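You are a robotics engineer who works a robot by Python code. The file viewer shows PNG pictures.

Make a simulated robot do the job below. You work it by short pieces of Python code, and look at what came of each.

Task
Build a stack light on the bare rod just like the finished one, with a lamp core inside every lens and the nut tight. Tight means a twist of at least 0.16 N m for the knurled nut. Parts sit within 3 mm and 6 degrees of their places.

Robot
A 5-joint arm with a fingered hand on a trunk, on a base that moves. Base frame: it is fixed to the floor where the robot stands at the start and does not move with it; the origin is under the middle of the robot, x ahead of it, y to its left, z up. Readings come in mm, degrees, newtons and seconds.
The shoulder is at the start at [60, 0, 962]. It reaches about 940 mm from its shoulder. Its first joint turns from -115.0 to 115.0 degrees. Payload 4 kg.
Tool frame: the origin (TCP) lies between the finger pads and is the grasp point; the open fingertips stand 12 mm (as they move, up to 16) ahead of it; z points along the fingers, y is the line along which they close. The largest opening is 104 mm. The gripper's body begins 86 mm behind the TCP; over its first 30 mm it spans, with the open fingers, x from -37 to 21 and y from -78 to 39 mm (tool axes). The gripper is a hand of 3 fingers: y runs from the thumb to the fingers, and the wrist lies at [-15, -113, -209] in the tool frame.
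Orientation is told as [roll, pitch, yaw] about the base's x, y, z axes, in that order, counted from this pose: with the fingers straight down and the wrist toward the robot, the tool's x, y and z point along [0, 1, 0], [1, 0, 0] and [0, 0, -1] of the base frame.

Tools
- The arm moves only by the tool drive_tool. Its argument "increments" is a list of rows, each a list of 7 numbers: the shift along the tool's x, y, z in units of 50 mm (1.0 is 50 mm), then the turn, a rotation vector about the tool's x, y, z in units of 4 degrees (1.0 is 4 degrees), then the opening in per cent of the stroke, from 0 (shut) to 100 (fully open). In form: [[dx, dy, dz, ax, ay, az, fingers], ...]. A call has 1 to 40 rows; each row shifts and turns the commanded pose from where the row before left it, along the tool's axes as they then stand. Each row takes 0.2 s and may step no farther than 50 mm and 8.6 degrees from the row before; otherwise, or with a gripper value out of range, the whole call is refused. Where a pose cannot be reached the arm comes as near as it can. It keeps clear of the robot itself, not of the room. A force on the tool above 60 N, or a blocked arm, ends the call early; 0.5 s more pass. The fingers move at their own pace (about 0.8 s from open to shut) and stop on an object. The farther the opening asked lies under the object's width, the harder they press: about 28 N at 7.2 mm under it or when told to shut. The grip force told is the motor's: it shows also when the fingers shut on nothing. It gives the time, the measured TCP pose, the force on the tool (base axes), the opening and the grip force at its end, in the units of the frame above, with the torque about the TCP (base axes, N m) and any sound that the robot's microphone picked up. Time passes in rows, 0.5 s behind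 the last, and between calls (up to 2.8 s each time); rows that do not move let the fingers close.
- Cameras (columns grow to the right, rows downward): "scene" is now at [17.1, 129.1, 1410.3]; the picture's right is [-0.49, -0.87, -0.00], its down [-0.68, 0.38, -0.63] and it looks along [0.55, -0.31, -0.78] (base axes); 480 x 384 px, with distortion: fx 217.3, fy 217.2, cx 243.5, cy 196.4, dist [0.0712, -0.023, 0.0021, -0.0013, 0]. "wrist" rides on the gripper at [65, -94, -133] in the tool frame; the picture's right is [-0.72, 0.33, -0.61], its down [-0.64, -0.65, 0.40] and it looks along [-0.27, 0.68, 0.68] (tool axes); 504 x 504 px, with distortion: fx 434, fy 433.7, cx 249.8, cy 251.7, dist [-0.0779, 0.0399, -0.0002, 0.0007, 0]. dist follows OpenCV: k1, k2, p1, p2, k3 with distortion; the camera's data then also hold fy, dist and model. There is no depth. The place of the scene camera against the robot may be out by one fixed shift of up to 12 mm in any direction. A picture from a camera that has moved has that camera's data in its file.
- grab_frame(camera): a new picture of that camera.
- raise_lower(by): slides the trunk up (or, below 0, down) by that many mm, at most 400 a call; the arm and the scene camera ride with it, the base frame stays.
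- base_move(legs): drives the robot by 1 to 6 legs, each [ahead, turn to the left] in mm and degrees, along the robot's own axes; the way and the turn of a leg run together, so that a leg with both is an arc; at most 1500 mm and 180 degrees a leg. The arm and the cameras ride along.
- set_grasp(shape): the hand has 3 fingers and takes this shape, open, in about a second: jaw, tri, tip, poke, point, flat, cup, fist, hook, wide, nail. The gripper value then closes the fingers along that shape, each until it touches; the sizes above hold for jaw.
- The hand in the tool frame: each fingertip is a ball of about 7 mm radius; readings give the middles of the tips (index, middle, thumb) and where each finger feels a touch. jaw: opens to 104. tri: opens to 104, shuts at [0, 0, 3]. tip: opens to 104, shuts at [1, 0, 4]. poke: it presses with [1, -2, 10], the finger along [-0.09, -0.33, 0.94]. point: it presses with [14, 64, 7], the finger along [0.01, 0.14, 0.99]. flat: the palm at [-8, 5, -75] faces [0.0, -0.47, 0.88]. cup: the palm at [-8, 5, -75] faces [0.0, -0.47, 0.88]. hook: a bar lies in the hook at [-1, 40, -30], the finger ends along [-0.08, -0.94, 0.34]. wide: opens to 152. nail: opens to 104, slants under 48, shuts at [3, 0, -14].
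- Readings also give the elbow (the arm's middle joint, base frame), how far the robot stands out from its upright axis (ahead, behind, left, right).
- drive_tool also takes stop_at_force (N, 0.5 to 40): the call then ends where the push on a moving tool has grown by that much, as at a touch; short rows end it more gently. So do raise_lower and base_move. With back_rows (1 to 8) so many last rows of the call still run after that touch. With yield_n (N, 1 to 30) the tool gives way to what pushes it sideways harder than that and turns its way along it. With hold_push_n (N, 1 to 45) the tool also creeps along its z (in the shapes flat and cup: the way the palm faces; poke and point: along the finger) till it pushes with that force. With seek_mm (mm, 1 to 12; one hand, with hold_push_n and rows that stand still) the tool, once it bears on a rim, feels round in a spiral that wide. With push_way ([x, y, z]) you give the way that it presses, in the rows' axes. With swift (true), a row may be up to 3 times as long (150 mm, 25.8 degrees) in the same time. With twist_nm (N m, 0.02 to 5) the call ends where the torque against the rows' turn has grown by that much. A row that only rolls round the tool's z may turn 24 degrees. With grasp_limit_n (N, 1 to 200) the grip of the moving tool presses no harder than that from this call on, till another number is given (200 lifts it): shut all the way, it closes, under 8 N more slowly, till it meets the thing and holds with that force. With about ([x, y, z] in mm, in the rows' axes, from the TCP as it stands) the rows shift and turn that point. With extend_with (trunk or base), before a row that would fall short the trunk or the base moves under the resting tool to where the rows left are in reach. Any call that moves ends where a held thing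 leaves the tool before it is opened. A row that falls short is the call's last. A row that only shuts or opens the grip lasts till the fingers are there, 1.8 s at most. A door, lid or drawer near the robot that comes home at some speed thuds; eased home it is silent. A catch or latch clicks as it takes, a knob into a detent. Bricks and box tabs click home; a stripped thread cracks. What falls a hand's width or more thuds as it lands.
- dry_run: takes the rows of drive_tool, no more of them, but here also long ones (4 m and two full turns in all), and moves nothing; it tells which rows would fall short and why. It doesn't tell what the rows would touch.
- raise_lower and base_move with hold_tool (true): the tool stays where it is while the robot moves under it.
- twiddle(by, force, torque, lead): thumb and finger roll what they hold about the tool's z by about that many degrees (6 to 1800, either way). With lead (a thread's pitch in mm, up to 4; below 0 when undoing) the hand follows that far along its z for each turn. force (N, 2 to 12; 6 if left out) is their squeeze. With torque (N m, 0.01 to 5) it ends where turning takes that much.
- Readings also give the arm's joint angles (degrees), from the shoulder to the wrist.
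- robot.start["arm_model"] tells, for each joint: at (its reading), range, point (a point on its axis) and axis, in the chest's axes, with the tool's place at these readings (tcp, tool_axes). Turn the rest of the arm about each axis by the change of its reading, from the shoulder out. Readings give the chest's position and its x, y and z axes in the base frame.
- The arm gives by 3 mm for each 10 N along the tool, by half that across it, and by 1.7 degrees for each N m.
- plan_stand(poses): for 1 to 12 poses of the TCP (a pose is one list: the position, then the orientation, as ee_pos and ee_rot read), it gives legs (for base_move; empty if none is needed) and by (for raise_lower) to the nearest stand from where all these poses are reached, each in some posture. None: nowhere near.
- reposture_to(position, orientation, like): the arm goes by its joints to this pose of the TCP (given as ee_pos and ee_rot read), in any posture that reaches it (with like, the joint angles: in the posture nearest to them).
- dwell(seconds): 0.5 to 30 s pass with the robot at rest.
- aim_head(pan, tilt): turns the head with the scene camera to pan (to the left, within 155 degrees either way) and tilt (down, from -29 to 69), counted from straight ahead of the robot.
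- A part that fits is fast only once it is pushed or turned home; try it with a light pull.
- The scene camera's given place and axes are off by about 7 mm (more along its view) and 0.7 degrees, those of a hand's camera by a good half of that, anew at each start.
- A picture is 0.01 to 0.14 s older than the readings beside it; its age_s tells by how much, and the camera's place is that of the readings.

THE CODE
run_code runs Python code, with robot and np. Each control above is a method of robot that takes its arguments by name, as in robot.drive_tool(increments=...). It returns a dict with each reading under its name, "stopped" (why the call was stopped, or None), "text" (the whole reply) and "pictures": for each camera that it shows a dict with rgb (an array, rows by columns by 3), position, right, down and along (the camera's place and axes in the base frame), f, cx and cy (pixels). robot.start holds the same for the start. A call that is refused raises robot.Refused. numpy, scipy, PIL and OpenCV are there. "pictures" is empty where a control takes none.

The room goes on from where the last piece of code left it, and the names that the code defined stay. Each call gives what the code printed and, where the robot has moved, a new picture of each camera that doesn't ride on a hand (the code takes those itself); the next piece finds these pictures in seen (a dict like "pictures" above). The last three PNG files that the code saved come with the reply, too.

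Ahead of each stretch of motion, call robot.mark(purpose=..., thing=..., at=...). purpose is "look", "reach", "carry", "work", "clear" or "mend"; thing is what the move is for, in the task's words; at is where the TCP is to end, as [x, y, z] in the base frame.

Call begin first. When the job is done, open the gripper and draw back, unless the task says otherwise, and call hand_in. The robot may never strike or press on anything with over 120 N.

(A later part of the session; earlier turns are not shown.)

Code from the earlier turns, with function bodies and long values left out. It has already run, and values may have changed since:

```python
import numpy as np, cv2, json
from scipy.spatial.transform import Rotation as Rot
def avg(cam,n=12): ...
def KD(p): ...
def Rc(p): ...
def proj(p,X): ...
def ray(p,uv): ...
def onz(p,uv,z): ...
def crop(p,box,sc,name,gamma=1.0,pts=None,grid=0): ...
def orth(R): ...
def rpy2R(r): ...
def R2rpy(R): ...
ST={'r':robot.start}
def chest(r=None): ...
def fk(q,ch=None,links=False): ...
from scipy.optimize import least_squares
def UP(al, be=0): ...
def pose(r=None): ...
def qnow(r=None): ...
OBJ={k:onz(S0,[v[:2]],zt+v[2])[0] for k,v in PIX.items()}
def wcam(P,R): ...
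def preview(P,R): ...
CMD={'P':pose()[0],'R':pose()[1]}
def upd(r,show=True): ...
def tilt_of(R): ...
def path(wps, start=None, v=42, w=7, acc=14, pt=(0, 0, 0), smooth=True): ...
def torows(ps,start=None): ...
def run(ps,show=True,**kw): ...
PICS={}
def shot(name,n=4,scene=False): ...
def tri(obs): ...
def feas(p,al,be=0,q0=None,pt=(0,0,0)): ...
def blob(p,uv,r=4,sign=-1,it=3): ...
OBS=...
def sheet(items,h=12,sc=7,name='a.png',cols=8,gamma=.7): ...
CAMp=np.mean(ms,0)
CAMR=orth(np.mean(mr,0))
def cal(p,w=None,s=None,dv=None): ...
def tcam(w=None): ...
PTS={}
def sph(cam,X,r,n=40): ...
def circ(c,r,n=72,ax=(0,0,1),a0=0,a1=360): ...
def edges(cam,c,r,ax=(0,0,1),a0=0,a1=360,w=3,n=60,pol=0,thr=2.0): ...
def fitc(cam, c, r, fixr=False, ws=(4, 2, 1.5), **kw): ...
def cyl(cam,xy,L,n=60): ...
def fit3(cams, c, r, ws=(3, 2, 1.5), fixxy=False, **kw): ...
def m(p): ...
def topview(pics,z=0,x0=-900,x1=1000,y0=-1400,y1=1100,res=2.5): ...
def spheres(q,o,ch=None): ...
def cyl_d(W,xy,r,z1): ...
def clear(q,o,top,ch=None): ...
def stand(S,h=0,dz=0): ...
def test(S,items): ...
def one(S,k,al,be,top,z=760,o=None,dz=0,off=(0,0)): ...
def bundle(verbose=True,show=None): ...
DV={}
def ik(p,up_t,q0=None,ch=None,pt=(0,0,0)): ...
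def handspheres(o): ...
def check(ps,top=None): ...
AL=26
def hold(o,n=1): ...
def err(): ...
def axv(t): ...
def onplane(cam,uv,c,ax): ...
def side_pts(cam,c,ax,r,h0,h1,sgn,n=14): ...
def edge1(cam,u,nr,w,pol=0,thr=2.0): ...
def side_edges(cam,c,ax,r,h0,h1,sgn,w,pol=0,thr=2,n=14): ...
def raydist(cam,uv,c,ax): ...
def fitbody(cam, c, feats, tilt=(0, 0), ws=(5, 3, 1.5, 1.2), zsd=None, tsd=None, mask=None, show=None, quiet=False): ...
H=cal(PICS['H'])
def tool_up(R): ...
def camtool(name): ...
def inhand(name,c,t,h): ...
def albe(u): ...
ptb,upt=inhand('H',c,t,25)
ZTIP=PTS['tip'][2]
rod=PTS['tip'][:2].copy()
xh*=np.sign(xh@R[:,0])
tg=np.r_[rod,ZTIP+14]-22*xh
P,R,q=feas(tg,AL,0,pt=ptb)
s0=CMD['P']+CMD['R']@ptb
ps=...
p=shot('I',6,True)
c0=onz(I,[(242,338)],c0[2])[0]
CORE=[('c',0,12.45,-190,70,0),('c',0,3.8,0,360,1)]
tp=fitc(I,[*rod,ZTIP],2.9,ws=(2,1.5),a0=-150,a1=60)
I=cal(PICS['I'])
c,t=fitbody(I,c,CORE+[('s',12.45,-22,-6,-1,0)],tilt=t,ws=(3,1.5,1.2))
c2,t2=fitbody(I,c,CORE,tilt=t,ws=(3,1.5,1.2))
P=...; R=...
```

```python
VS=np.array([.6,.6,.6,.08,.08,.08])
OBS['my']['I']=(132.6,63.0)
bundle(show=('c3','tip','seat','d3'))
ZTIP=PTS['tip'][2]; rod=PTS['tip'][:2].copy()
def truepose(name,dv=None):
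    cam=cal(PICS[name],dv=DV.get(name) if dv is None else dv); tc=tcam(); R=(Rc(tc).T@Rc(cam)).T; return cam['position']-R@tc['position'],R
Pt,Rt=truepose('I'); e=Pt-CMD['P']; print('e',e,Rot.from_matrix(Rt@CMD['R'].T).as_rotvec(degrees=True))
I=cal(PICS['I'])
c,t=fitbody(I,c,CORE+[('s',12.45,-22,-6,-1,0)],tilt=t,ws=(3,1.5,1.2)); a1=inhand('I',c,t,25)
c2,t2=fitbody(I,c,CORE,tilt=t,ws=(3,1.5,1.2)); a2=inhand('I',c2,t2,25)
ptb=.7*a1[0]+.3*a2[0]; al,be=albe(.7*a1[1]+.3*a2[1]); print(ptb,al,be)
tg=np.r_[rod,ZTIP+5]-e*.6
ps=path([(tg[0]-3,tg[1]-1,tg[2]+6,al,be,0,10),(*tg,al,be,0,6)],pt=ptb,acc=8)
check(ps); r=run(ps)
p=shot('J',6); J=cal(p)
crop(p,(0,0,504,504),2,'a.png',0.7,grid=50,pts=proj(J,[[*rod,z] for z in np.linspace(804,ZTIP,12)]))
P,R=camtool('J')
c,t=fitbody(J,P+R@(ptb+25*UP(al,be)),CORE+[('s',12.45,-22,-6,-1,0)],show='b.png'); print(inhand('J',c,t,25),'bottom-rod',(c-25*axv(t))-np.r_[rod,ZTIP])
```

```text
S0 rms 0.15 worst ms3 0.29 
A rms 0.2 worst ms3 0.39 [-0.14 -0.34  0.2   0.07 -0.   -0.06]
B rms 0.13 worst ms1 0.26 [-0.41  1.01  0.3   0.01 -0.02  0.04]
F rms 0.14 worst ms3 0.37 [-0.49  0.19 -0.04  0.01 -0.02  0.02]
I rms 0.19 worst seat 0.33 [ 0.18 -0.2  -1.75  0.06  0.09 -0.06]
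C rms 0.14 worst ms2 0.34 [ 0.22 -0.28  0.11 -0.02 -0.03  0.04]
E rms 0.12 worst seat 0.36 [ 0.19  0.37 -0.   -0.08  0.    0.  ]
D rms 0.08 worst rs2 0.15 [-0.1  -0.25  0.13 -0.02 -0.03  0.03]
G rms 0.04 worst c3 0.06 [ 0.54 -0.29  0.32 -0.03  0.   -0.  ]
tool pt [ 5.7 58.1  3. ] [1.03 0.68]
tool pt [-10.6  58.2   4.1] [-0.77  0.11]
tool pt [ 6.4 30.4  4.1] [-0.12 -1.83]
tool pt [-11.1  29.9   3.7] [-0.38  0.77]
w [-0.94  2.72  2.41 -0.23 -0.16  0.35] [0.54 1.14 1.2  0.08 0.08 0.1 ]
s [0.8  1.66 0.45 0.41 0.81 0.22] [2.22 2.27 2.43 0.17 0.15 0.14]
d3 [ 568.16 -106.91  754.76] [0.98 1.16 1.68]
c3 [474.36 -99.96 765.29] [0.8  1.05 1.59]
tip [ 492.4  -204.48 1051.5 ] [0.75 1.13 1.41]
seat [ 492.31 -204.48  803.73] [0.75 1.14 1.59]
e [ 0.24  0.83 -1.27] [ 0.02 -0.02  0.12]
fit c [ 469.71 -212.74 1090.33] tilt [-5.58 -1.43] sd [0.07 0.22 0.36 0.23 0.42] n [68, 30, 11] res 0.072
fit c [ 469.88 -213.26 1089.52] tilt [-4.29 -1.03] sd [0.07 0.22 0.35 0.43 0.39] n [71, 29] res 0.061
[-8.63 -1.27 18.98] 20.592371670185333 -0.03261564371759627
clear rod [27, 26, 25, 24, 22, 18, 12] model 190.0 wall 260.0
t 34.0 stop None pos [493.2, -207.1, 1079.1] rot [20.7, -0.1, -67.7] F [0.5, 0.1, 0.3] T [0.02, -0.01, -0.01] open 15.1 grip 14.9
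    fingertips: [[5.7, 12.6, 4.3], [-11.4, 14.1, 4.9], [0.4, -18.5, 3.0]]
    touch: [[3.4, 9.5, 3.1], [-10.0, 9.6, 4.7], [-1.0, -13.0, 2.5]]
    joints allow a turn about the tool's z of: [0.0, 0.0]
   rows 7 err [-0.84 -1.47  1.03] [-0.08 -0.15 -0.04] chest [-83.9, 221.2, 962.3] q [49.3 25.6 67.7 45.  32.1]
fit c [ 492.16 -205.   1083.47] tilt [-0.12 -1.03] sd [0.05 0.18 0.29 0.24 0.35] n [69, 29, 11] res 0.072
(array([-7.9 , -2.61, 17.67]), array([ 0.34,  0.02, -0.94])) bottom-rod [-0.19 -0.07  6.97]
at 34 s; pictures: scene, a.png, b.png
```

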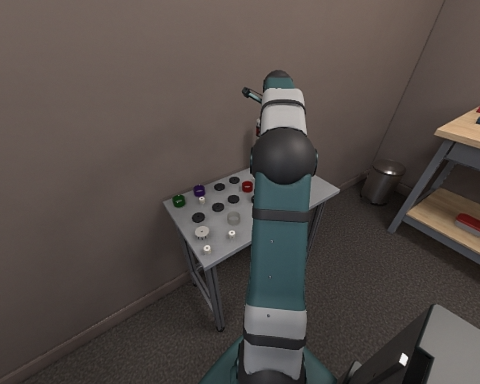

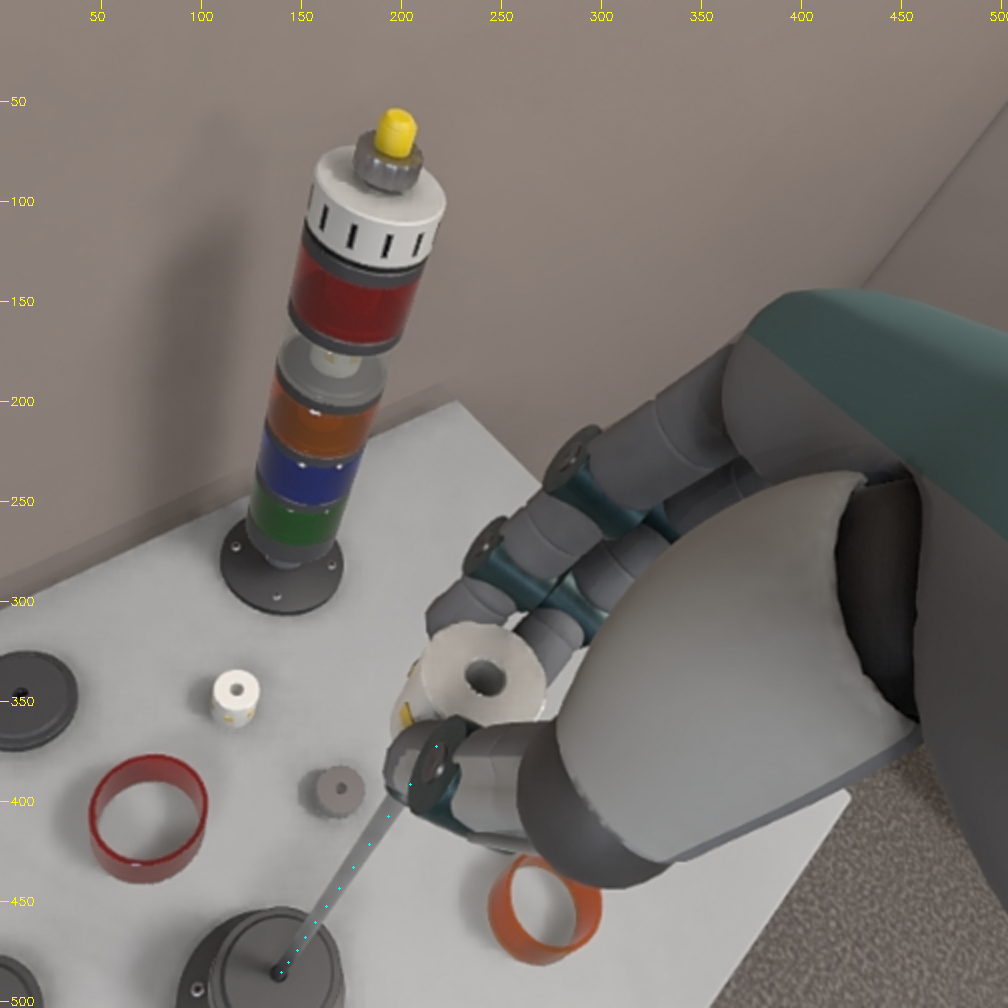

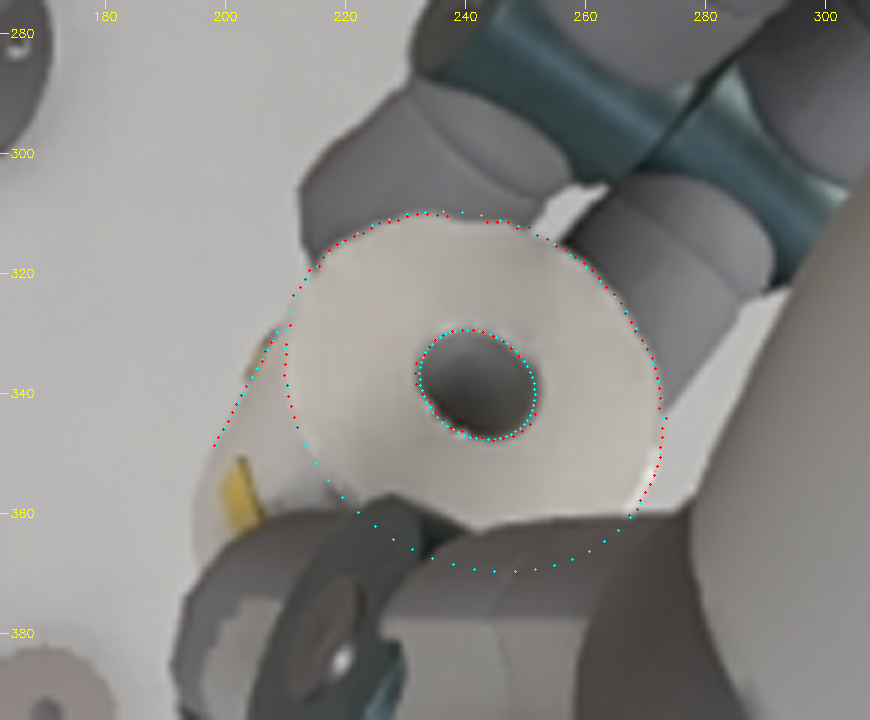

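```python
def down(dz,step,o=None,dxy=(0,0)):
    al,be=tilt_of(CMD['R']); n=int(np.ceil(abs(dz)/step)); out=[];q=None
    for i in range(1,n+1):
        P,R,q=feas(CMD['P']+np.r_[np.array(dxy,float),-dz]*i/n,al,be,q); out.append((P,R,CMD['o'] if o is None else o))
    return out
ps=down(36,3)
r=run(ps,stop_at_force=4)
p=shot('K',3)
crop(p,(100,250,350,500),4,'a.png',0.7,grid=50)
```

```text
t 36.8 stop None pos [494.2, -206.6, 1040.7] rot [20.7, -0.1, -67.7] F [0.8, 0.8, -0.3] T [0.0, -0.01, 0.0] open 15.1 grip 14.8
    fingertips: [[5.7, 12.6, 4.3], [-11.4, 14.1, 4.9], [0.4, -18.5, 3.0]]
    touch: [[4.1, 8.8, 2.7], [-10.5, 8.6, 4.2], [-1.3, -13.3, 3.3]]
    joints allow a turn about the tool's z of: [0.0, 0.0]
   rows 12 err [ 0.16 -0.97 -1.37] [-0.08 -0.15 -0.05] chest [-83.8, 221.2, 962.3] q [49.3 25.5 73.7 39.1 32.1]
at 37 s; pictures: scene, a.png
```

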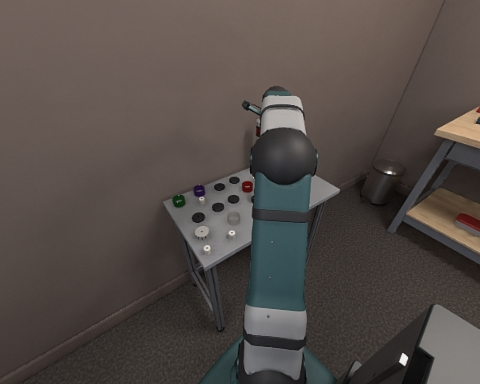

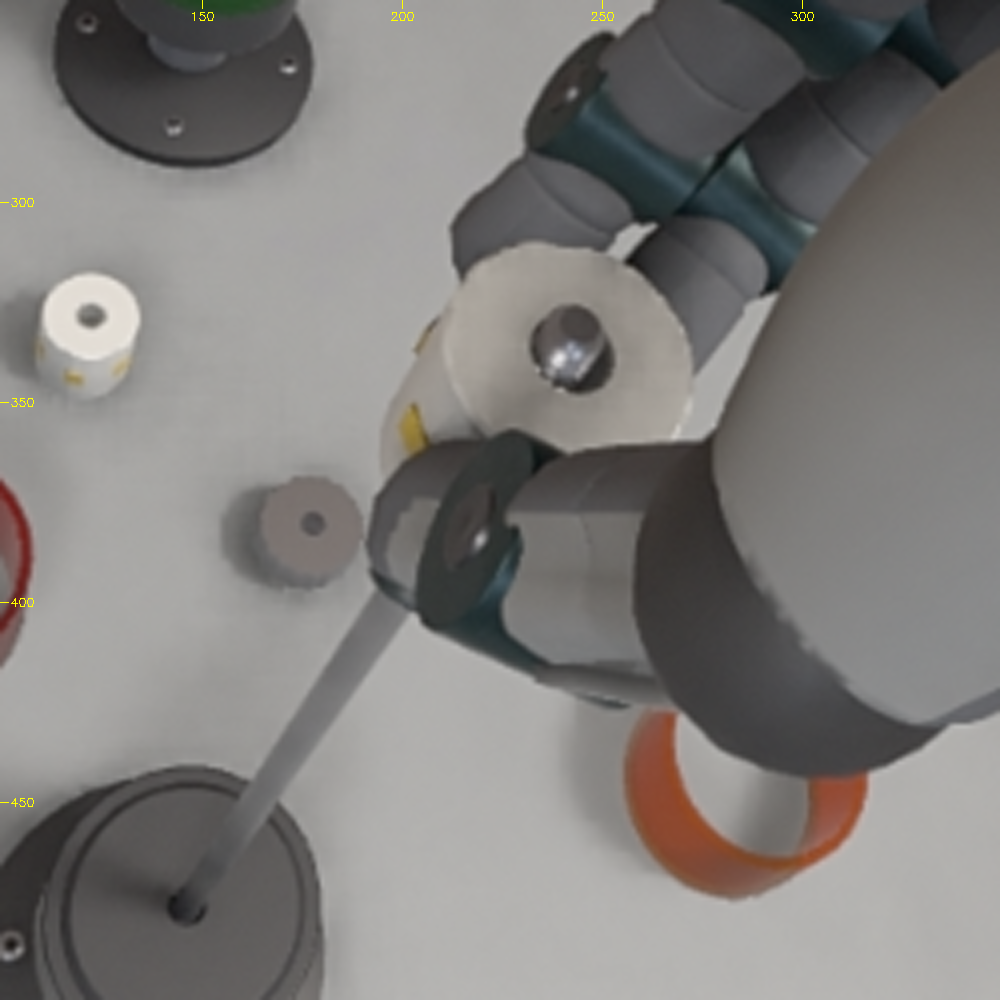

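```python
ptm=np.array([-7.9,-2.3,18])+12*UP(20.5)
s0=CMD['P']+CMD['R']@ptm
ps=path([(s0[0],s0[1],s0[2]-30,23.5,0,0),(s0[0],s0[1],s0[2]-66,23.5,0,0)],pt=ptm,v=6,w=2)
check(ps)
r=run(ps,stop_at_force=8)
p=shot('L',3); L_=cal(p)
print(pose()[1].T@(np.r_[rod,ZTIP]-pose()[0]))
crop(p,(0,0,504,504),2,'a.png',0.7,grid=50)
```

```text
clear rod [-6, -6, -6, -6, -6, -6, -6, -6, -6, -6, -6, -6] model 183.0 wall 261.0
t 39.8 stop None pos [494.0, -205.7, 976.2] rot [23.1, -0.1, -70.3] F [1.1, -1.0, 0.2] T [0.03, 0.04, 0.03] open 14.9 grip 15.0
    fingertips: [[5.7, 12.6, 4.3], [-12.1, 12.9, 2.8], [0.4, -18.5, 3.0]]
    touch: [[4.9, 6.9, 3.4], [-10.1, 8.9, 4.7], [-1.7, -13.3, 3.6]]
    joints allow a turn about the tool's z of: [0.0, 0.0]
   rows 12 err [0.42 0.15 0.08] [-0.23  0.34  0.37] chest [-83.7, 221.3, 962.3] q [49.5 26.5 83.5 27.2 35.4]
[ 28.54  -1.56 -69.7 ]
at 40 s; pictures: scene, a.png
```

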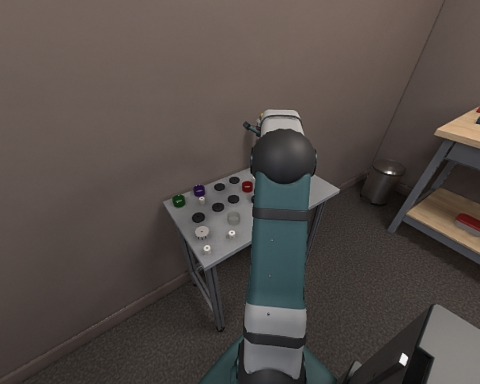

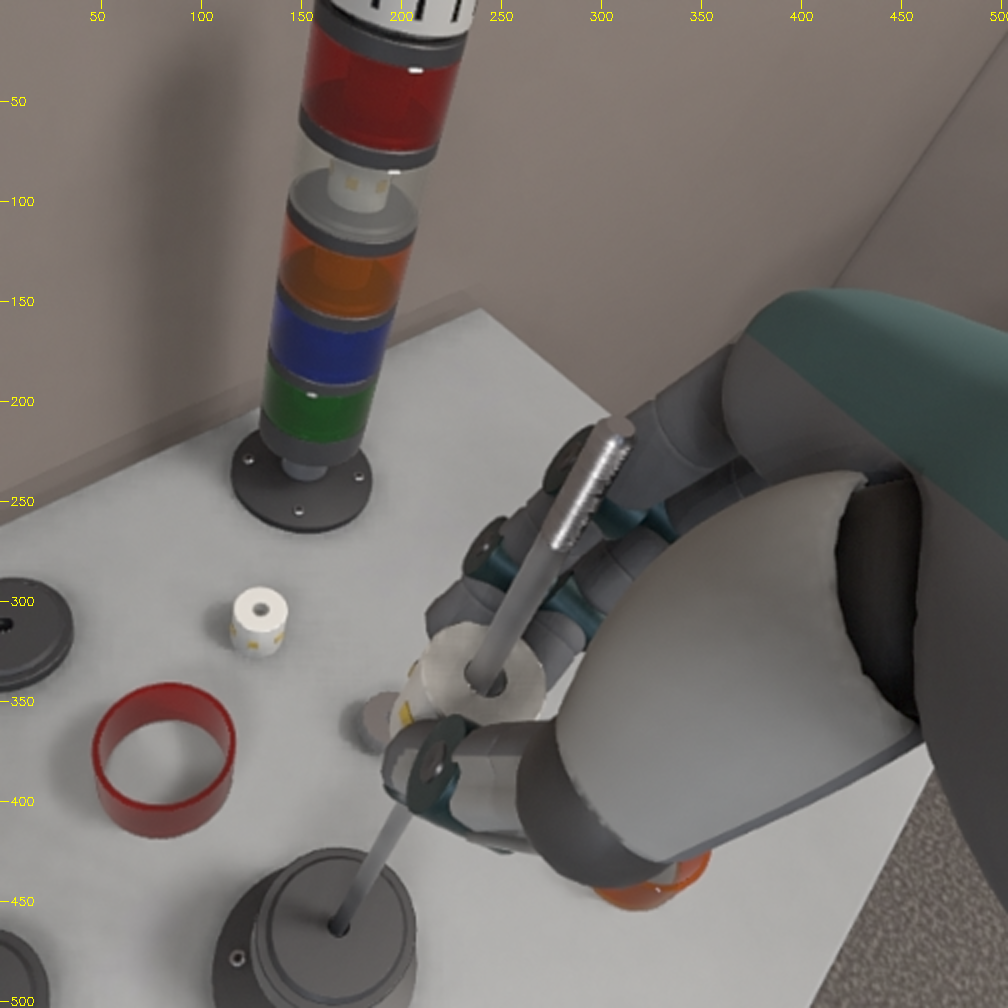

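```python
s0=CMD['P'].copy()
ps=path([(s0[0],s0[1],833,23.5,0,0)],v=26,acc=9)
r=run(ps)
ps=down(14,2)
r=run(ps,stop_at_force=3)
p=shot('M',3)
crop(p,(0,0,504,504),2,'a.png',0.7,grid=50)
```

```text
t 41.8 stop None pos [493.5, -206.6, 832.0] rot [23.5, 0.1, -70.8] F [0.5, 0.2, -0.7] T [-0.03, 0.02, -0.01] open 14.1 grip 15.0
    fingertips: [[5.7, 12.6, 4.3], [-12.1, 12.9, 2.8], [0.4, -18.5, 3.0]]
    touch: [[4.7, 7.6, 2.8], [-10.4, 9.1, 3.8], [-1.5, -13.0, 2.7]]
    joints allow a turn about the tool's z of: [0.0, 0.0]
   rows 8 err [-0.08 -0.75 -1.  ] [ 0.09  0.03 -0.11] chest [-83.7, 221.2, 962.3] q [49.5 36.5 92.4  8.3 36.1]
t 43.9 stop stopped in row 7: the force on the tool changed by as much as was asked; the commanded pose now lies on the row's line, as far along as the tool got pos [493.8, -207.4, 821.7] rot [23.5, 0.1, -70.8] F [1.3, 0.8, 1.3] T [-0.02, 0.02, -0.02] open 14.9 grip 14.7
    fingertips: [[5.7, 11.0, 3.7], [-11.1, 13.5, 3.3], [-1.4, -18.0, 3.7]]
    touch: [[4.3, 7.9, 2.7], [-11.3, 8.9, 4.0], [-1.7, -12.9, 2.7]]
    joints allow a turn about the tool's z of: [0.0, 0.0]
    stopped in row 7: the force on the tool changed by as much as was asked; the commanded pose now lies on the row's line, as far along as the tool got
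   rows 7 err [ 0.22 -1.55  2.7 ] [ 0.09  0.03 -0.12] chest [-83.9, 221.4, 962.3] q [49.5 37.5 92.6  7.1 36.1]
at 44 s; pictures: scene, a.png
```

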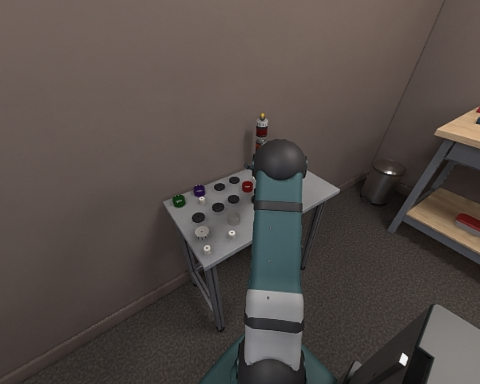

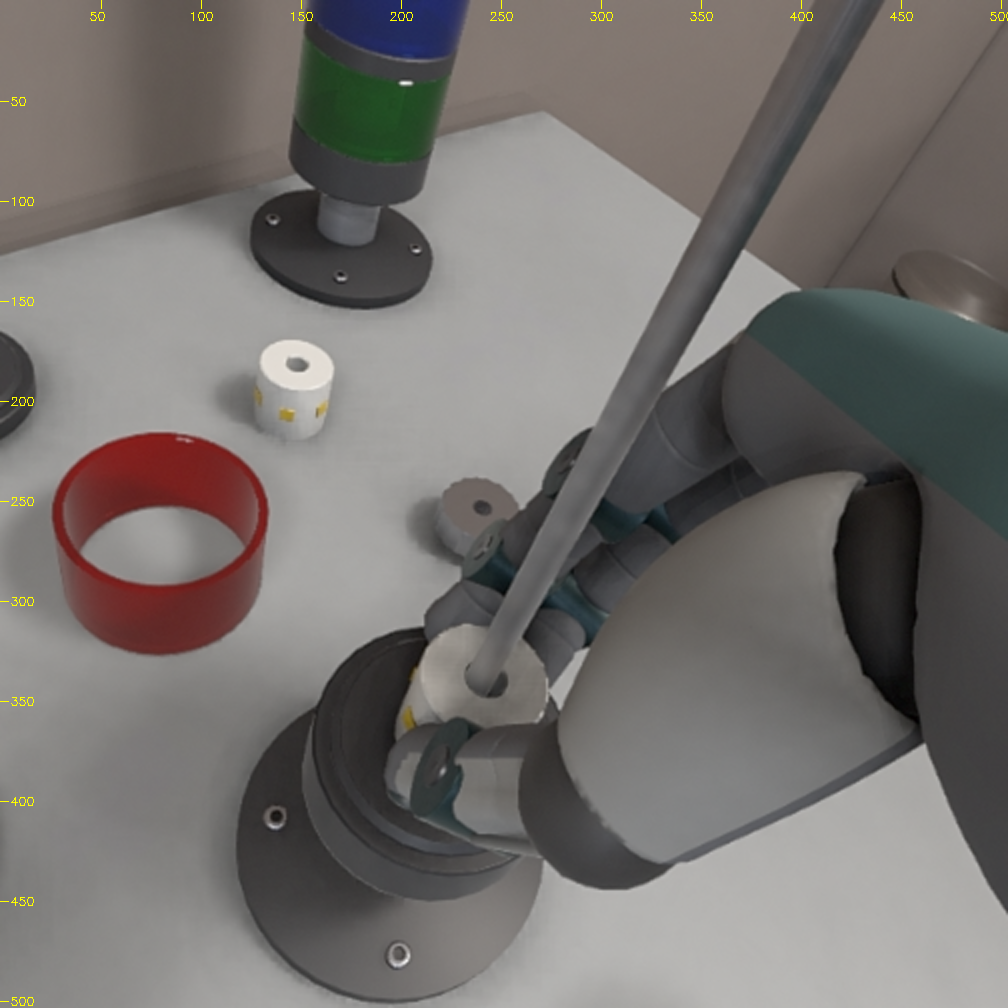

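```python
def resync_z(): CMD['P']=np.r_[CMD['P'][:2],pose()[0][2]]; P,R,q=feas(CMD['P'],*tilt_of(CMD['R'])); CMD['P'],CMD['R']=P,R
resync_z()
M=cal(PICS['M'])
print('red',fit3([(M,-160,20),(cal(PICS['F']),-100,40),(cal(PICS['L']),-160,20)],[592,-210,775],28,pol=1))
print('red inner',fit3([(M,30,200)],[592,-210,775],25,fixxy=False,ws=(2,1.5)))
E=cal(PICS['E'],dv=DV['E'])
g=fitc(E,[702,107,741],27.7,fixr=True,a0=110,a1=230,pol=1);print('green',g)
OBJ['green'][:2]=g[0][:2]
def xh_of(R):
    x=np.cross(R[:,1],[0,0,1.]); x/=np.linalg.norm(x); return x*np.sign(x@R[:,0])
xh=xh_of(CMD['R']); s0=CMD['P'].copy()
robot.mark(purpose='clear',thing='lamp core',at=[float(x) for x in s0-45*xh+[0,0,30]])
rel=hold(46,1)
CMD['o']=46
gp=np.r_[OBJ['green'][:2],825]
ps=path([(*(s0-22*xh+[0,0,12]),24,0,46),(*(s0-50*xh+[0,22,40]),AL,0,48),(470,-100,885,AL,0,60),(640,75,870,AL,0,74),(*gp,AL,0,74)])
check(ps,806)
r=run(rel+ps[:4],show=False) if False else None
```

```text
red (array([ 593.66, -210.37,  773.27,   27.8 ]), np.float64(0.22))
red inner (array([ 469.78, -118.42,  967.5 ,    0.  ]), np.float64(0.0))
green (array([704.34, 105.69, 741.  ]), 27.7, np.float64(0.1574126831145506), 59)
clear rod [9, 26, 24, 15, 25, 51, 81, 111, 137, 166, 198, 231, 256, 264, 268] model 182.0 wall 23.0
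at 44 s; pictures: none, as the robot has not moved
```

```python
r=run(rel+ps[:3])
robot.mark(purpose='reach',thing='green lens',at=[float(x) for x in np.r_[OBJ['green'][:2],762]])
r=run(ps[3:])
p=shot('N',4); N=cal(p)
crop(p,(0,0,504,504),2,'a.png',0.7,grid=50,pts=cyl(N,OBJ['green'],[(774.5,27.7),(741,27.7)],40))
```

```text
t 46.0 stop None pos [446.6, -193.2, 865.4] rot [26.1, -0.2, -75.1] F [0.1, 0.2, -0.2] T [0.02, 0.03, -0.01] open 50.2 grip 0.1
    fingertips: [[5.4, 32.2, 4.1], [-10.8, 31.9, 3.8], [0.0, -33.3, 3.3]]
    joints allow a turn about the tool's z of: [0.0, 0.0]
   rows 4 err [-0.27  0.28 -0.64] [-0.17 -0.15  0.03] chest [-83.6, 221.0, 962.3] q [ 51.7  26.7 103.6   5.3  39. ]
t 48.9 stop None pos [701.5, 102.7, 825.1] rot [25.8, 0.1, -42.5] F [0.4, -0.7, 0.0] T [0.01, 0.0, 0.02] open 78.0 grip 0.1
    fingertips: [[5.7, 45.1, 4.1], [-12.5, 44.5, 4.1], [-0.6, -45.6, 3.0]]
    joints allow a turn about the tool's z of: [0.0, 0.0]
   rows 12 err [-2.84 -2.99  0.1 ] [-0.08  0.21 -0.09] chest [-83.9, 221.3, 962.3] q [19.1 46.  77.4 12.6 38.9]
at 49 s; pictures: scene, a.png
```

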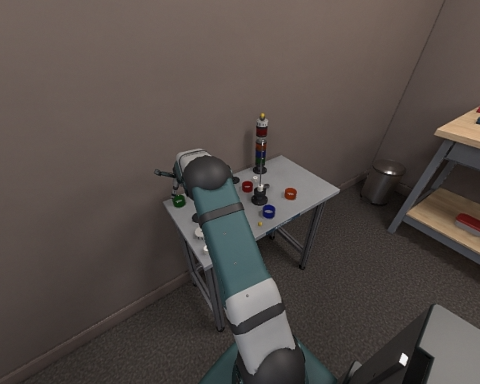

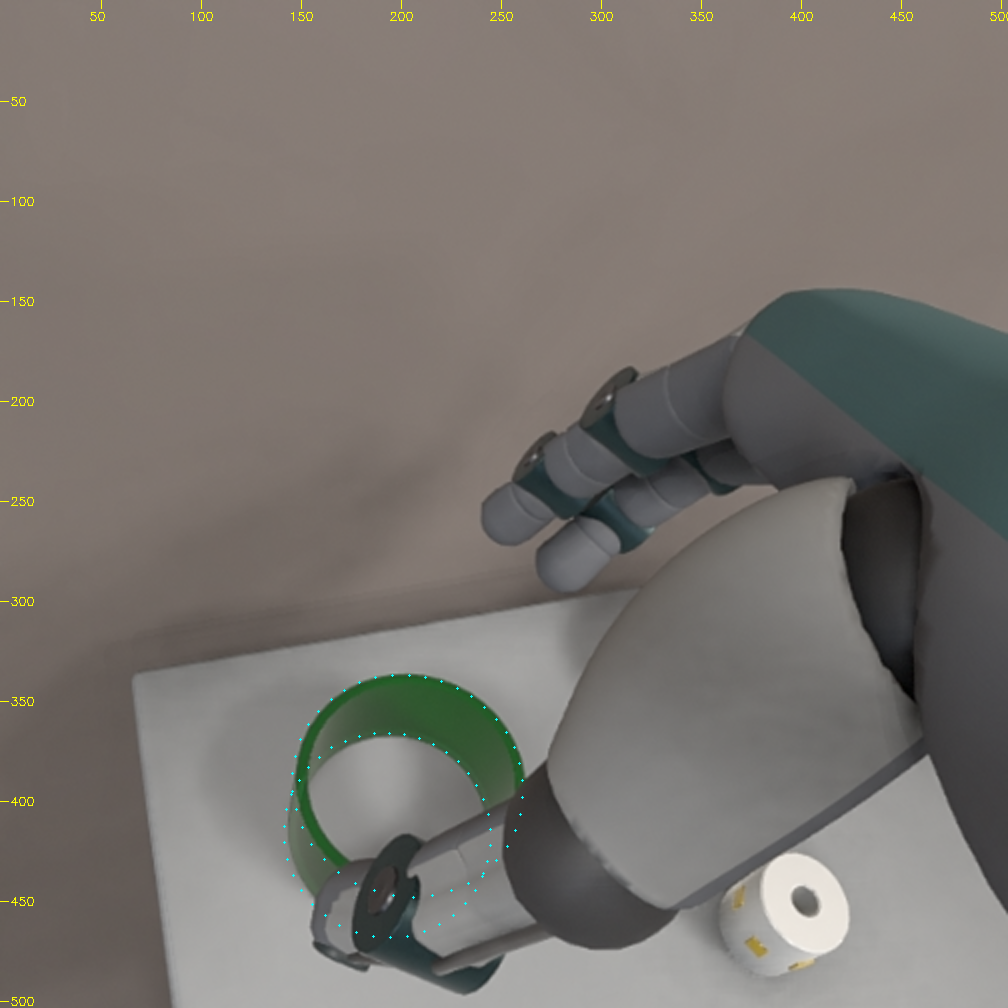

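```python
import re
def drytips(row):
    t=robot.dry_run(increments=[row])['text']; l=[x for x in t.split('\n') if x.startswith('fingertips at the last')][0]
    return np.array(json.loads(l[l.index('[['):])),t
o=CMD['o']
T0,txt=drytips([0,0,0,0,0,0,o]); print(txt)
ft=np.array(ST['r']['fingertips'])
print('from CMD',(CMD['P']+ft@CMD['R'].T).mean(0),'from reading',(pose()[0]+ft@pose()[1].T).mean(0),'dry',T0.mean(0))
cols=[]
for i in range(3):
    v=[0,0,0,0,0,0,o]; v[i]=20; T1,txt=drytips(v); cols.append((T1-T0).mean(0)/1000)
print(txt)
Rd=np.array(cols).T; print(np.linalg.norm(Rd,axis=0)); Rd=orth(Rd)
print(Rot.from_matrix(Rd@CMD['R'].T).as_rotvec(degrees=True),Rot.from_matrix(Rd@pose()[1].T).as_rotvec(degrees=True))
print(camtool('N')[0],pose()[0],fk(qnow())[0],CMD['P'])
```

```text
every row is in reach
fingertips at the last pose, as now bent (base frame): [[742.0, 79.0, 824.0], [731.0, 67.0, 816.0], [671.0, 136.0, 822.0]]
from CMD [714.78  95.37 820.56] from reading [711.91  92.36 820.64] dry [714.67  94.   820.67]
would fall short: row 1 (row 1: the arm can't take that pose from this posture; short by 892.0 mm and 2.0 degrees; no clear posture reaches the last pose from here; with extend_with the robot looks for a place from which the rows are in reach)
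fingertips at the last pose, as now bent (base frame): [[1038.0, 402.0, -75.0], [1027.0, 390.0, -83.0], [967.0, 459.0, -77.0]]
[1. 1. 1.]
[-0.06 -0.04  0.01] [ 0.02 -0.25  0.1 ]
[701.42 102.78 825.77] [701.5 102.7 825.1] [703.18 103.58 825.36] [704.34 105.69 825.  ]
at 49 s; pictures: scene
```

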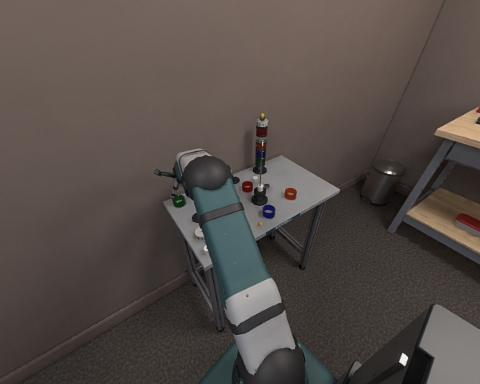

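```python
def sync(rot=False):
    ft=np.array(ST['r']['fingertips']); o=CMD['o']
    if rot:
        T0,_=drytips([0,0,0,0,0,0,o]); cols=[]
        for i in range(3):
            v=[0,0,0,0,0,0,o]; v[i]=30; cols.append((drytips(v)[0]-T0).mean(0)/1500)
        CMD['R']=orth(np.array(cols).T)
    est=[]
    for d in (0,.25,.5,.75):
        dv=np.array([d,d,d]); T,_=drytips([*map(float,CMD['R'].T@dv/50),0,0,0,o]); est.append((T-ft@CMD['R'].T).mean(0)-dv)
    P=np.mean(est,0); ch=P-CMD['P']; CMD['P']=P; return ch
print(sync(True))
def actual(name): return .5*(camtool(name)[0]+PICS[name]['pose'][0])
LENS=[('c',0,27.75,-130,110,1)]
g=fitc(N,[*OBJ['green'][:2],774.5],27.75,fixr=True,a0=-80,a1=110,pol=1);print(g)
print(fitc(N,[*OBJ['green'][:2],774.5],27.75,a0=-80,a1=110,pol=1),fitc(N,[*OBJ['green'][:2],741],25,a0=-70,a1=60,pol=-1))
e=camtool('N')[0]-CMD['P']; print(e)
tg=np.r_[g[0][:2],762]-e
ps=path([(*tg,AL,0,74,22)],pt=(0,-2,0),acc=9)
r=run(ps)
r=run(hold(0),grasp_limit_n=10)
p=shot('O',4); O=cal(p)
crop(p,(0,0,504,504),2,'a.png',0.7,grid=50,pts=cyl(O,g[0],[(774.5,27.7)],40))
```

```text
[-0.08 -1.25  0.38]
(array([704.4 , 104.83, 774.5 ]), 27.75, np.float64(0.04735468318889424), 60)
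(array([704.48, 104.85, 774.5 ]), np.float64(27.686339756993892), np.float64(0.036329767784149425), 60) (array([705.02, 104.1 , 741.  ]), np.float64(25.47776782055156), np.float64(0.03814267695188889), 57)
[-2.84 -1.67  0.39]
t 50.4 stop None pos [707.1, 105.6, 762.6] rot [26.1, 0.1, -42.4] F [-0.5, 0.1, 0.4] T [0.03, -0.03, 0.01] open 78.0 grip 0.0
    fingertips: [[5.7, 45.1, 4.1], [-12.5, 44.5, 4.1], [-0.6, -45.6, 3.0]]
    joints allow a turn about the tool's z of: [0.0, 0.0]
   rows 5 err [-1.63  0.44  0.99] [ 0.14  0.01 -0.04] chest [-83.9, 221.3, 962.3] q [18.9 52.8 76.2  7.  39.1]
t 52.1 stop None pos [707.3, 105.7, 762.3] rot [26.1, 0.1, -42.4] F [-0.2, 0.6, -0.3] T [-0.04, -0.01, 0.03] open 50.6 grip 8.6
    mean force: [-0.11, 0.29, 0.17]
    fingertips: [[5.8, 28.0, 4.0], [-10.9, 31.4, 4.2], [0.6, -38.0, 2.5]]
    touch: [[4.3, 22.2, 3.8], -, [-0.8, -30.6, 3.4]]
    joints allow a turn about the tool's z of: [0.0, 0.0]
   rows 1 err [-1.43  0.54  0.69] [ 0.14  0.01 -0.04] chest [-83.8, 221.3, 962.3] q [18.9 52.8 76.1  7.1 39.1]
at 52 s; pictures: scene, a.png
```

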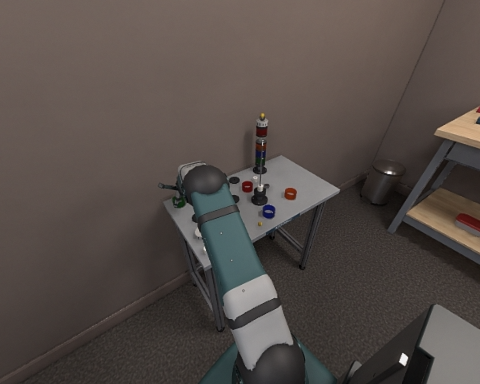

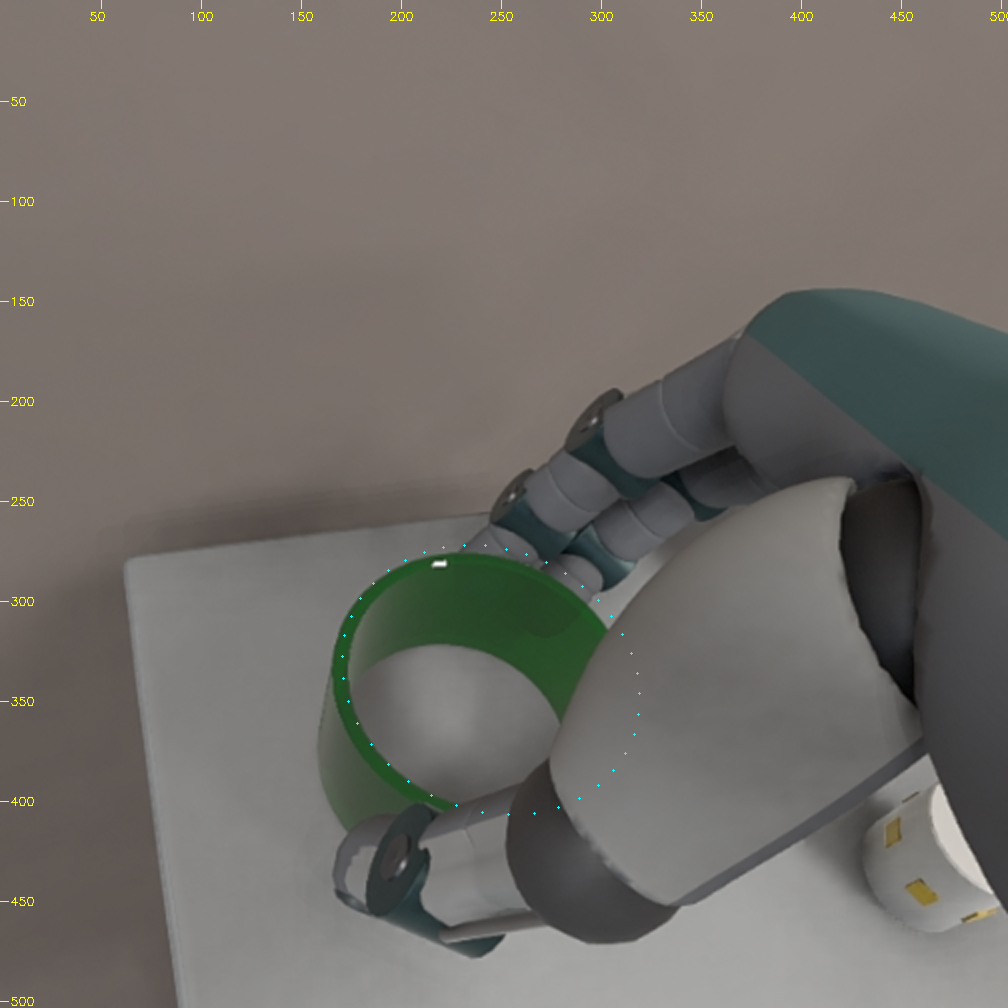

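```python
def handmask(p):
    # thumb and palm area, drawn by hand for the 56 mm grip
    m=np.zeros((504,504),np.uint8)
    cv2.fillPoly(m,[np.array([(163,440),(172,408),(205,396),(222,398),(262,384),(271,374),(274,355),(300,310),(345,262),(420,232),(504,232),(504,504),(163,504)])],1); return m>0
HM=handmask(O)
LENS=[('c',0,27.7,-40,130,0),('c',0,25.2,90,200,0),('c',-33.5,25.2,-60,70,0),('s',27.7,-28,-8,-1,0)]
c0=onz(O,[(240,340)],774.5)[0]
c,t=fitbody(O,c0,LENS[:1],mask=HM,zsd=.5,tsd=1)
c,t=fitbody(O,c,LENS,mask=HM,ws=(2.5,1.5,1.2),show='a.png'); a=inhand('O',c,t,13);print(a,albe(a[1]), xh_of(CMD['R'])@(c-camtool('O')[0]))
```

```text
fit c [703.12 107.   774.44] tilt [ 0.38 -0.02] sd [0.27 0.13 0.46 0.25 0.26] n [89] res 0.034
fit c [705.7  105.75 769.89] tilt [-1.4  1.4] sd [0.13 0.05 0.2  0.05 0.09] n [89, 30, 56, 14] res 0.085
(array([-3.8 , -1.83,  5.17]), array([ 0.44, -0.04, -0.9 ])) (np.float64(26.02990093502806), np.float64(-2.0493213475064644)) -1.1240593496317444
at 52 s; pictures: a.png
```

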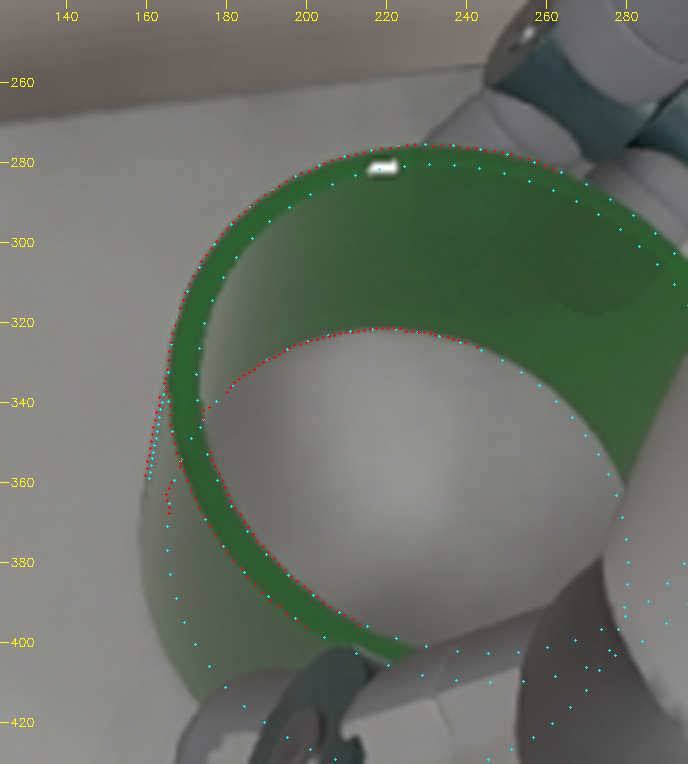

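```python
c,t=fitbody(O,c0,[('c',0,27.7,-70,125,1)],mask=HM,zsd=.3,tsd=.1)
def calib(cam,c,feats,mask=None,ax=np.array([0,0,1.])):
    out=[]
    for ft in feats:
        ft=list(ft)
        for w_ in (2.5,1.5):
            if ft[0]=='c': e=edges(cam,c+ax*ft[1],ft[2],ax,ft[3],ft[4],w=w_,n=50,pol=ft[5])
            else: e=side_edges(cam,c,ax,*ft[1:5],w_,ft[5])
            if mask is not None: e=e[~mask[np.round(e[:,1]).astype(int),np.round(e[:,0]).astype(int)]]
            if ft[0]=='c':
                s=least_squares(lambda y:np.r_[np.linalg.norm(onplane(cam,e,c+ax*y[0],ax)-c-ax*y[0],axis=1)-y[1],(y[0]-ft[1])*.3],[ft[1],ft[2]],loss='cauchy',f_scale=.2); ft[1],ft[2]=s.x; res=np.median(np.abs(s.fun))
            else: d=np.abs(raydist(cam,e,c,ax)); ft[1]=np.median(d); res=d.std()
        print([round(float(x),2) if not isinstance(x,str) else x for x in ft],len(e),round(res,3)); out.append(tuple(ft))
    return out
LENS=[('c',0,27.7,-70,125,1)]+calib(O,c,[('c',0,25.2,100,175,-1),('c',-33,25.2,-50,50,-1),('s',27.7,-28,-8,-1,1),('c',-33,27.7,100,135,1)],HM)
c,t=fitbody(O,c,LENS,mask=HM,ws=(2.5,1.5,1.2),show='a.png'); a=inhand('O',c,t,13);print(a,albe(a[1]), xh_of(CMD['R'])@(c-camtool('O')[0]))
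```

```text
fit c [703.25 106.93 774.12] tilt [ 0.07 -0.04] sd [0.11 0.05 0.16 0.09 0.09] n [90] res 0.037
['c', -0.18, 24.91, 100.0, 175.0, -1.0] 24 0.021
['c', -30.56, 24.96, -50.0, 50.0, -1.0] 43 0.058
['s', 27.81, -28.0, -8.0, -1.0, 1.0] 14 0.083
['c', -32.92, 27.08, 100.0, 135.0, 1.0] 11 0.033
fit c [703.32 106.9  774.  ] tilt [0.02 0.04] sd [0.07 0.03 0.11 0.05 0.06] n [90, 23, 54, 14, 5] res 0.04
(array([-2.69, -4.82,  1.15]), array([ 0.44, -0.  , -0.9 ])) (np.float64(25.990251455906037), np.float64(-0.07995621235181676)) -1.8818175960266106
at 52 s; pictures: a.png
```

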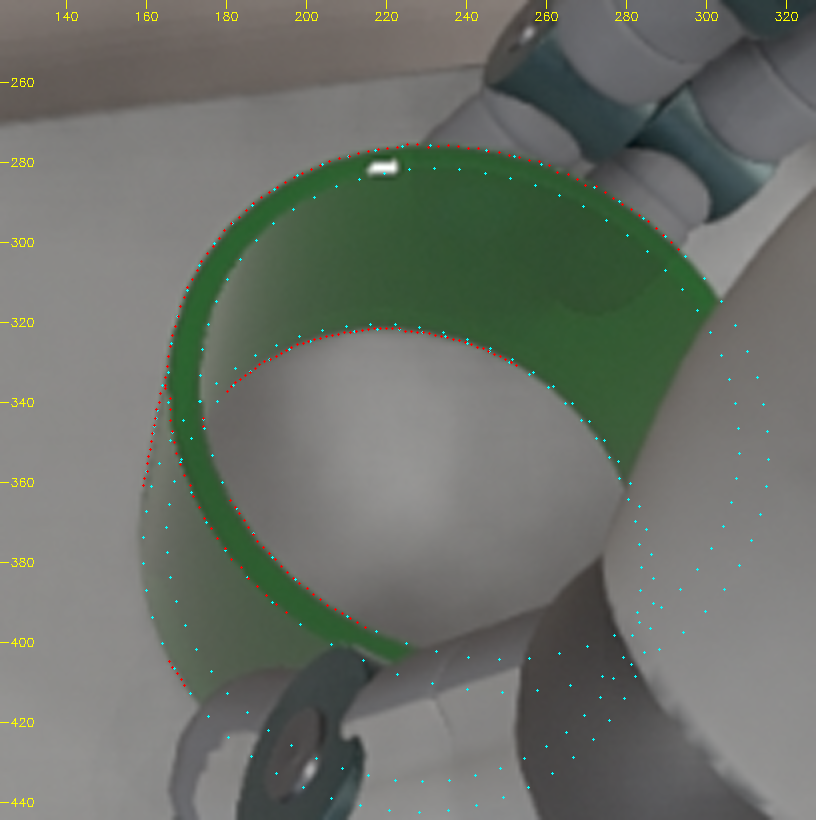

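```python
ptb,upt=inhand('O',c,t,33)
s0=CMD['P']+CMD['R']@ptb
ps=path([(s0[0]-4,s0[1]-2,s0[2]+45,AL,0,0),(600,-20,980,AL,0,0),(rod[0]+12,rod[1]+45,ZTIP+22,AL,0,0),(rod[0],rod[1],ZTIP+14,AL,0,0)],pt=ptb)
check(ps,806)
robot.mark(purpose='carry',thing='green lens',at=[*map(float,rod),821])
r=run(ps,grasp_limit_n=15)
p=shot('P',4); cam=cal(p); P,R=camtool('P')
c,t=fitbody(cam,P+R@(ptb+33*upt),LENS,mask=HM,show='b.png'); a=inhand('P',c,t,33);print(a,albe(a[1]),ptb)
crop(p,(0,0,504,504),2,'a.png',0.7,grid=50,pts=proj(cam,[[*rod,z] for z in np.linspace(804,ZTIP,12)]))
```

```text
clear rod [266, 266, 261, 249, 230, 203, 174, 147, 126, 109, 90, 70, 55, 33, 23, 21] model 195.0 wall 34.0
t 55.7 stop None pos [495.6, -207.1, 1087.4] rot [25.8, -0.1, -72.8] F [-0.9, -0.7, 0.1] T [0.02, -0.02, -0.01] open 46.0 grip 15.1
    fingertips: [[6.1, 26.9, 4.1], [-10.8, 29.2, 3.0], [0.1, -33.8, 3.7]]
    touch: [[4.8, 23.1, 3.5], [-9.7, 24.3, 3.9], [-1.6, -29.2, 3.3]]
    joints allow a turn about the tool's z of: [0.0, 0.0]
   rows 16 err [-0.01  1.41 -0.32] [-0.15  0.16  0.32] chest [-83.9, 221.3, 962.3] q [49.5 23.9 69.9 42.1 38.8]
fit c [ 492.83 -205.66 1100.61] tilt [-1.63 -0.41] sd [0.08 0.1  0.18 0.07 0.07] n [76, 6, 41, 14, 0] res 0.039
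(array([-11.56,  -3.5 ,  18.79]), array([ 0.41, -0.  , -0.91])) (np.float64(24.092787877134114), np.float64(-0.13203905473917008)) [-11.45  -4.79  19.13]
at 56 s; pictures: scene, b.png, a.png
```

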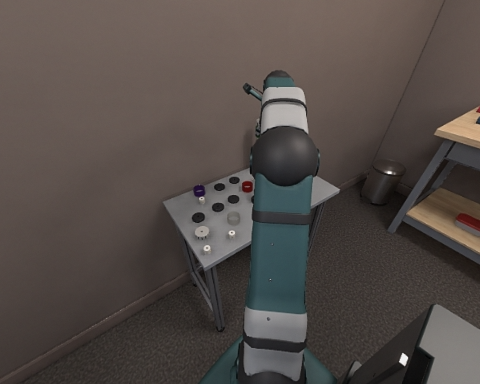

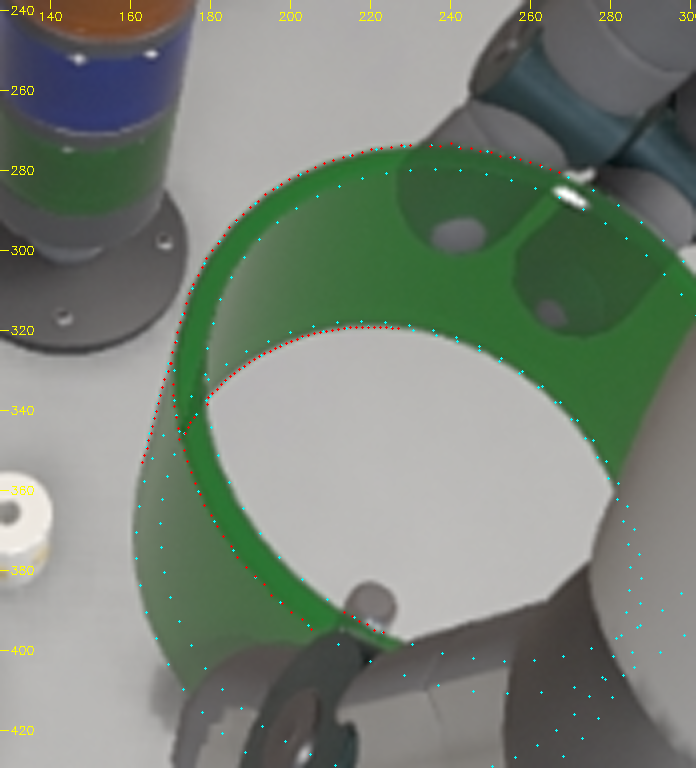

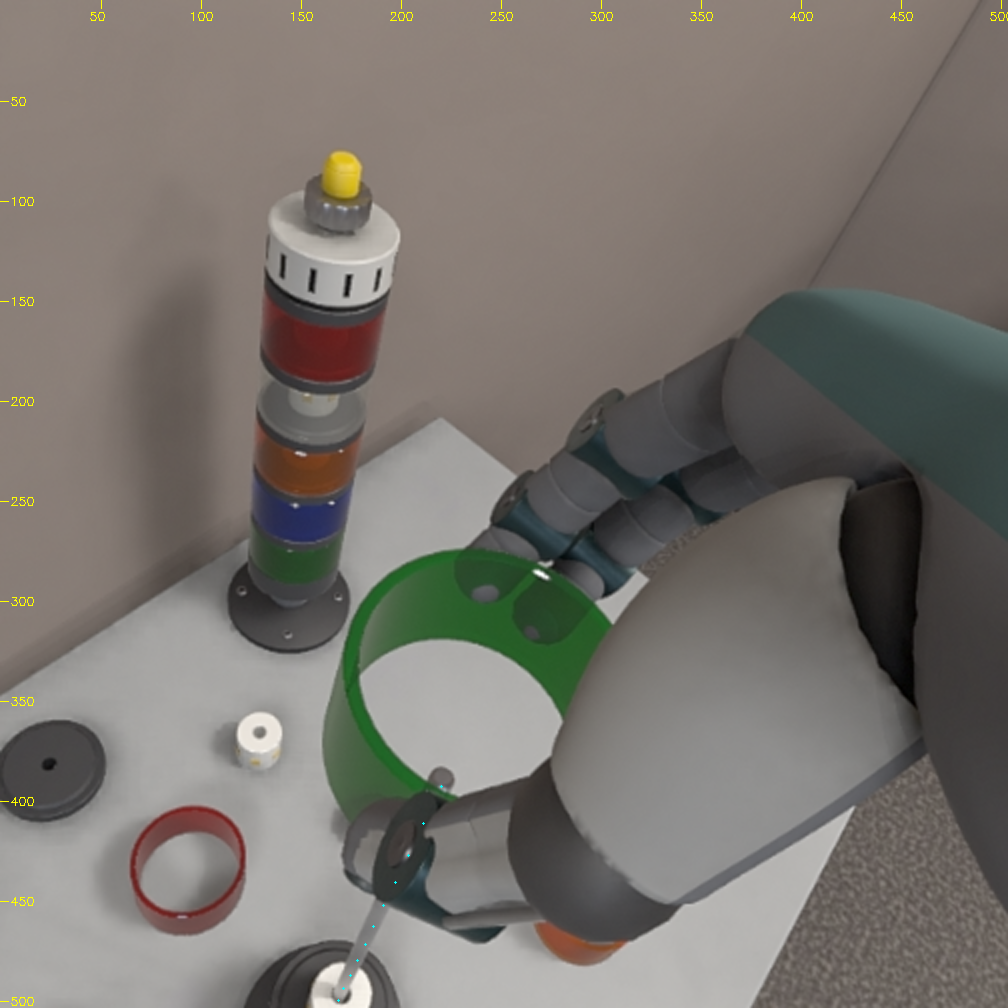

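```python
ptb,upt=a; al,be=albe(upt)
EROD=np.array([0.,.8,-.4])
tg=np.r_[rod,809]-EROD
ps=path([(tg[0],tg[1],930,AL,0,0),(*tg,al,be,0)],pt=ptb,v=34,acc=10)
check(ps,790)
r=run(ps)
p=shot('Q',3); cam=cal(p); P,R=camtool('Q')
c,t=fitbody(cam,P+R@(ptb+33*upt),LENS[:1]+LENS[3:4],mask=HM,zsd=.5,tsd=.5)
print(c-33*axv(t))
crop(p,(100,230,360,504),4,'a.png',0.6,grid=50,pts=np.vstack([cyl(cam,rod,[(800,28),(828.7,12.45)],50),proj(cam,[[*rod,z] for z in np.linspace(830,ZTIP,22)])]))
```

```text
clear rod [13, -1, -8, -8, -8, -8, -7, -7, -7, -7, -7] model 182.0 wall 261.0
t 58.3 stop None pos [493.9, -208.0, 830.2] rot [24.2, 0.0, -71.4] F [0.4, -0.4, -0.5] T [0.03, 0.0, 0.01] open 45.3 grip 14.7
    fingertips: [[6.1, 26.9, 4.1], [-10.8, 29.2, 3.0], [-0.8, -33.8, 2.3]]
    touch: [[3.6, 22.4, 3.1], [-11.3, 24.5, 3.3], [-2.3, -28.9, 3.2]]
    joints allow a turn about the tool's z of: [0.0, 0.0]
   rows 11 err [-2.37 -0.29 -1.06] [-0.09 -0.14 -0.12] chest [-83.9, 221.2, 962.3] q [49.5 36.8 92.6  7.4 36.8]
fit c [ 491.74 -205.38  842.44] tilt [-0.32 -0.03] sd [0.15 0.24 0.45 0.2  0.2 ] n [72, 11] res 0.052
[ 491.92 -205.37  809.44]
at 58 s; pictures: scene, a.png
```

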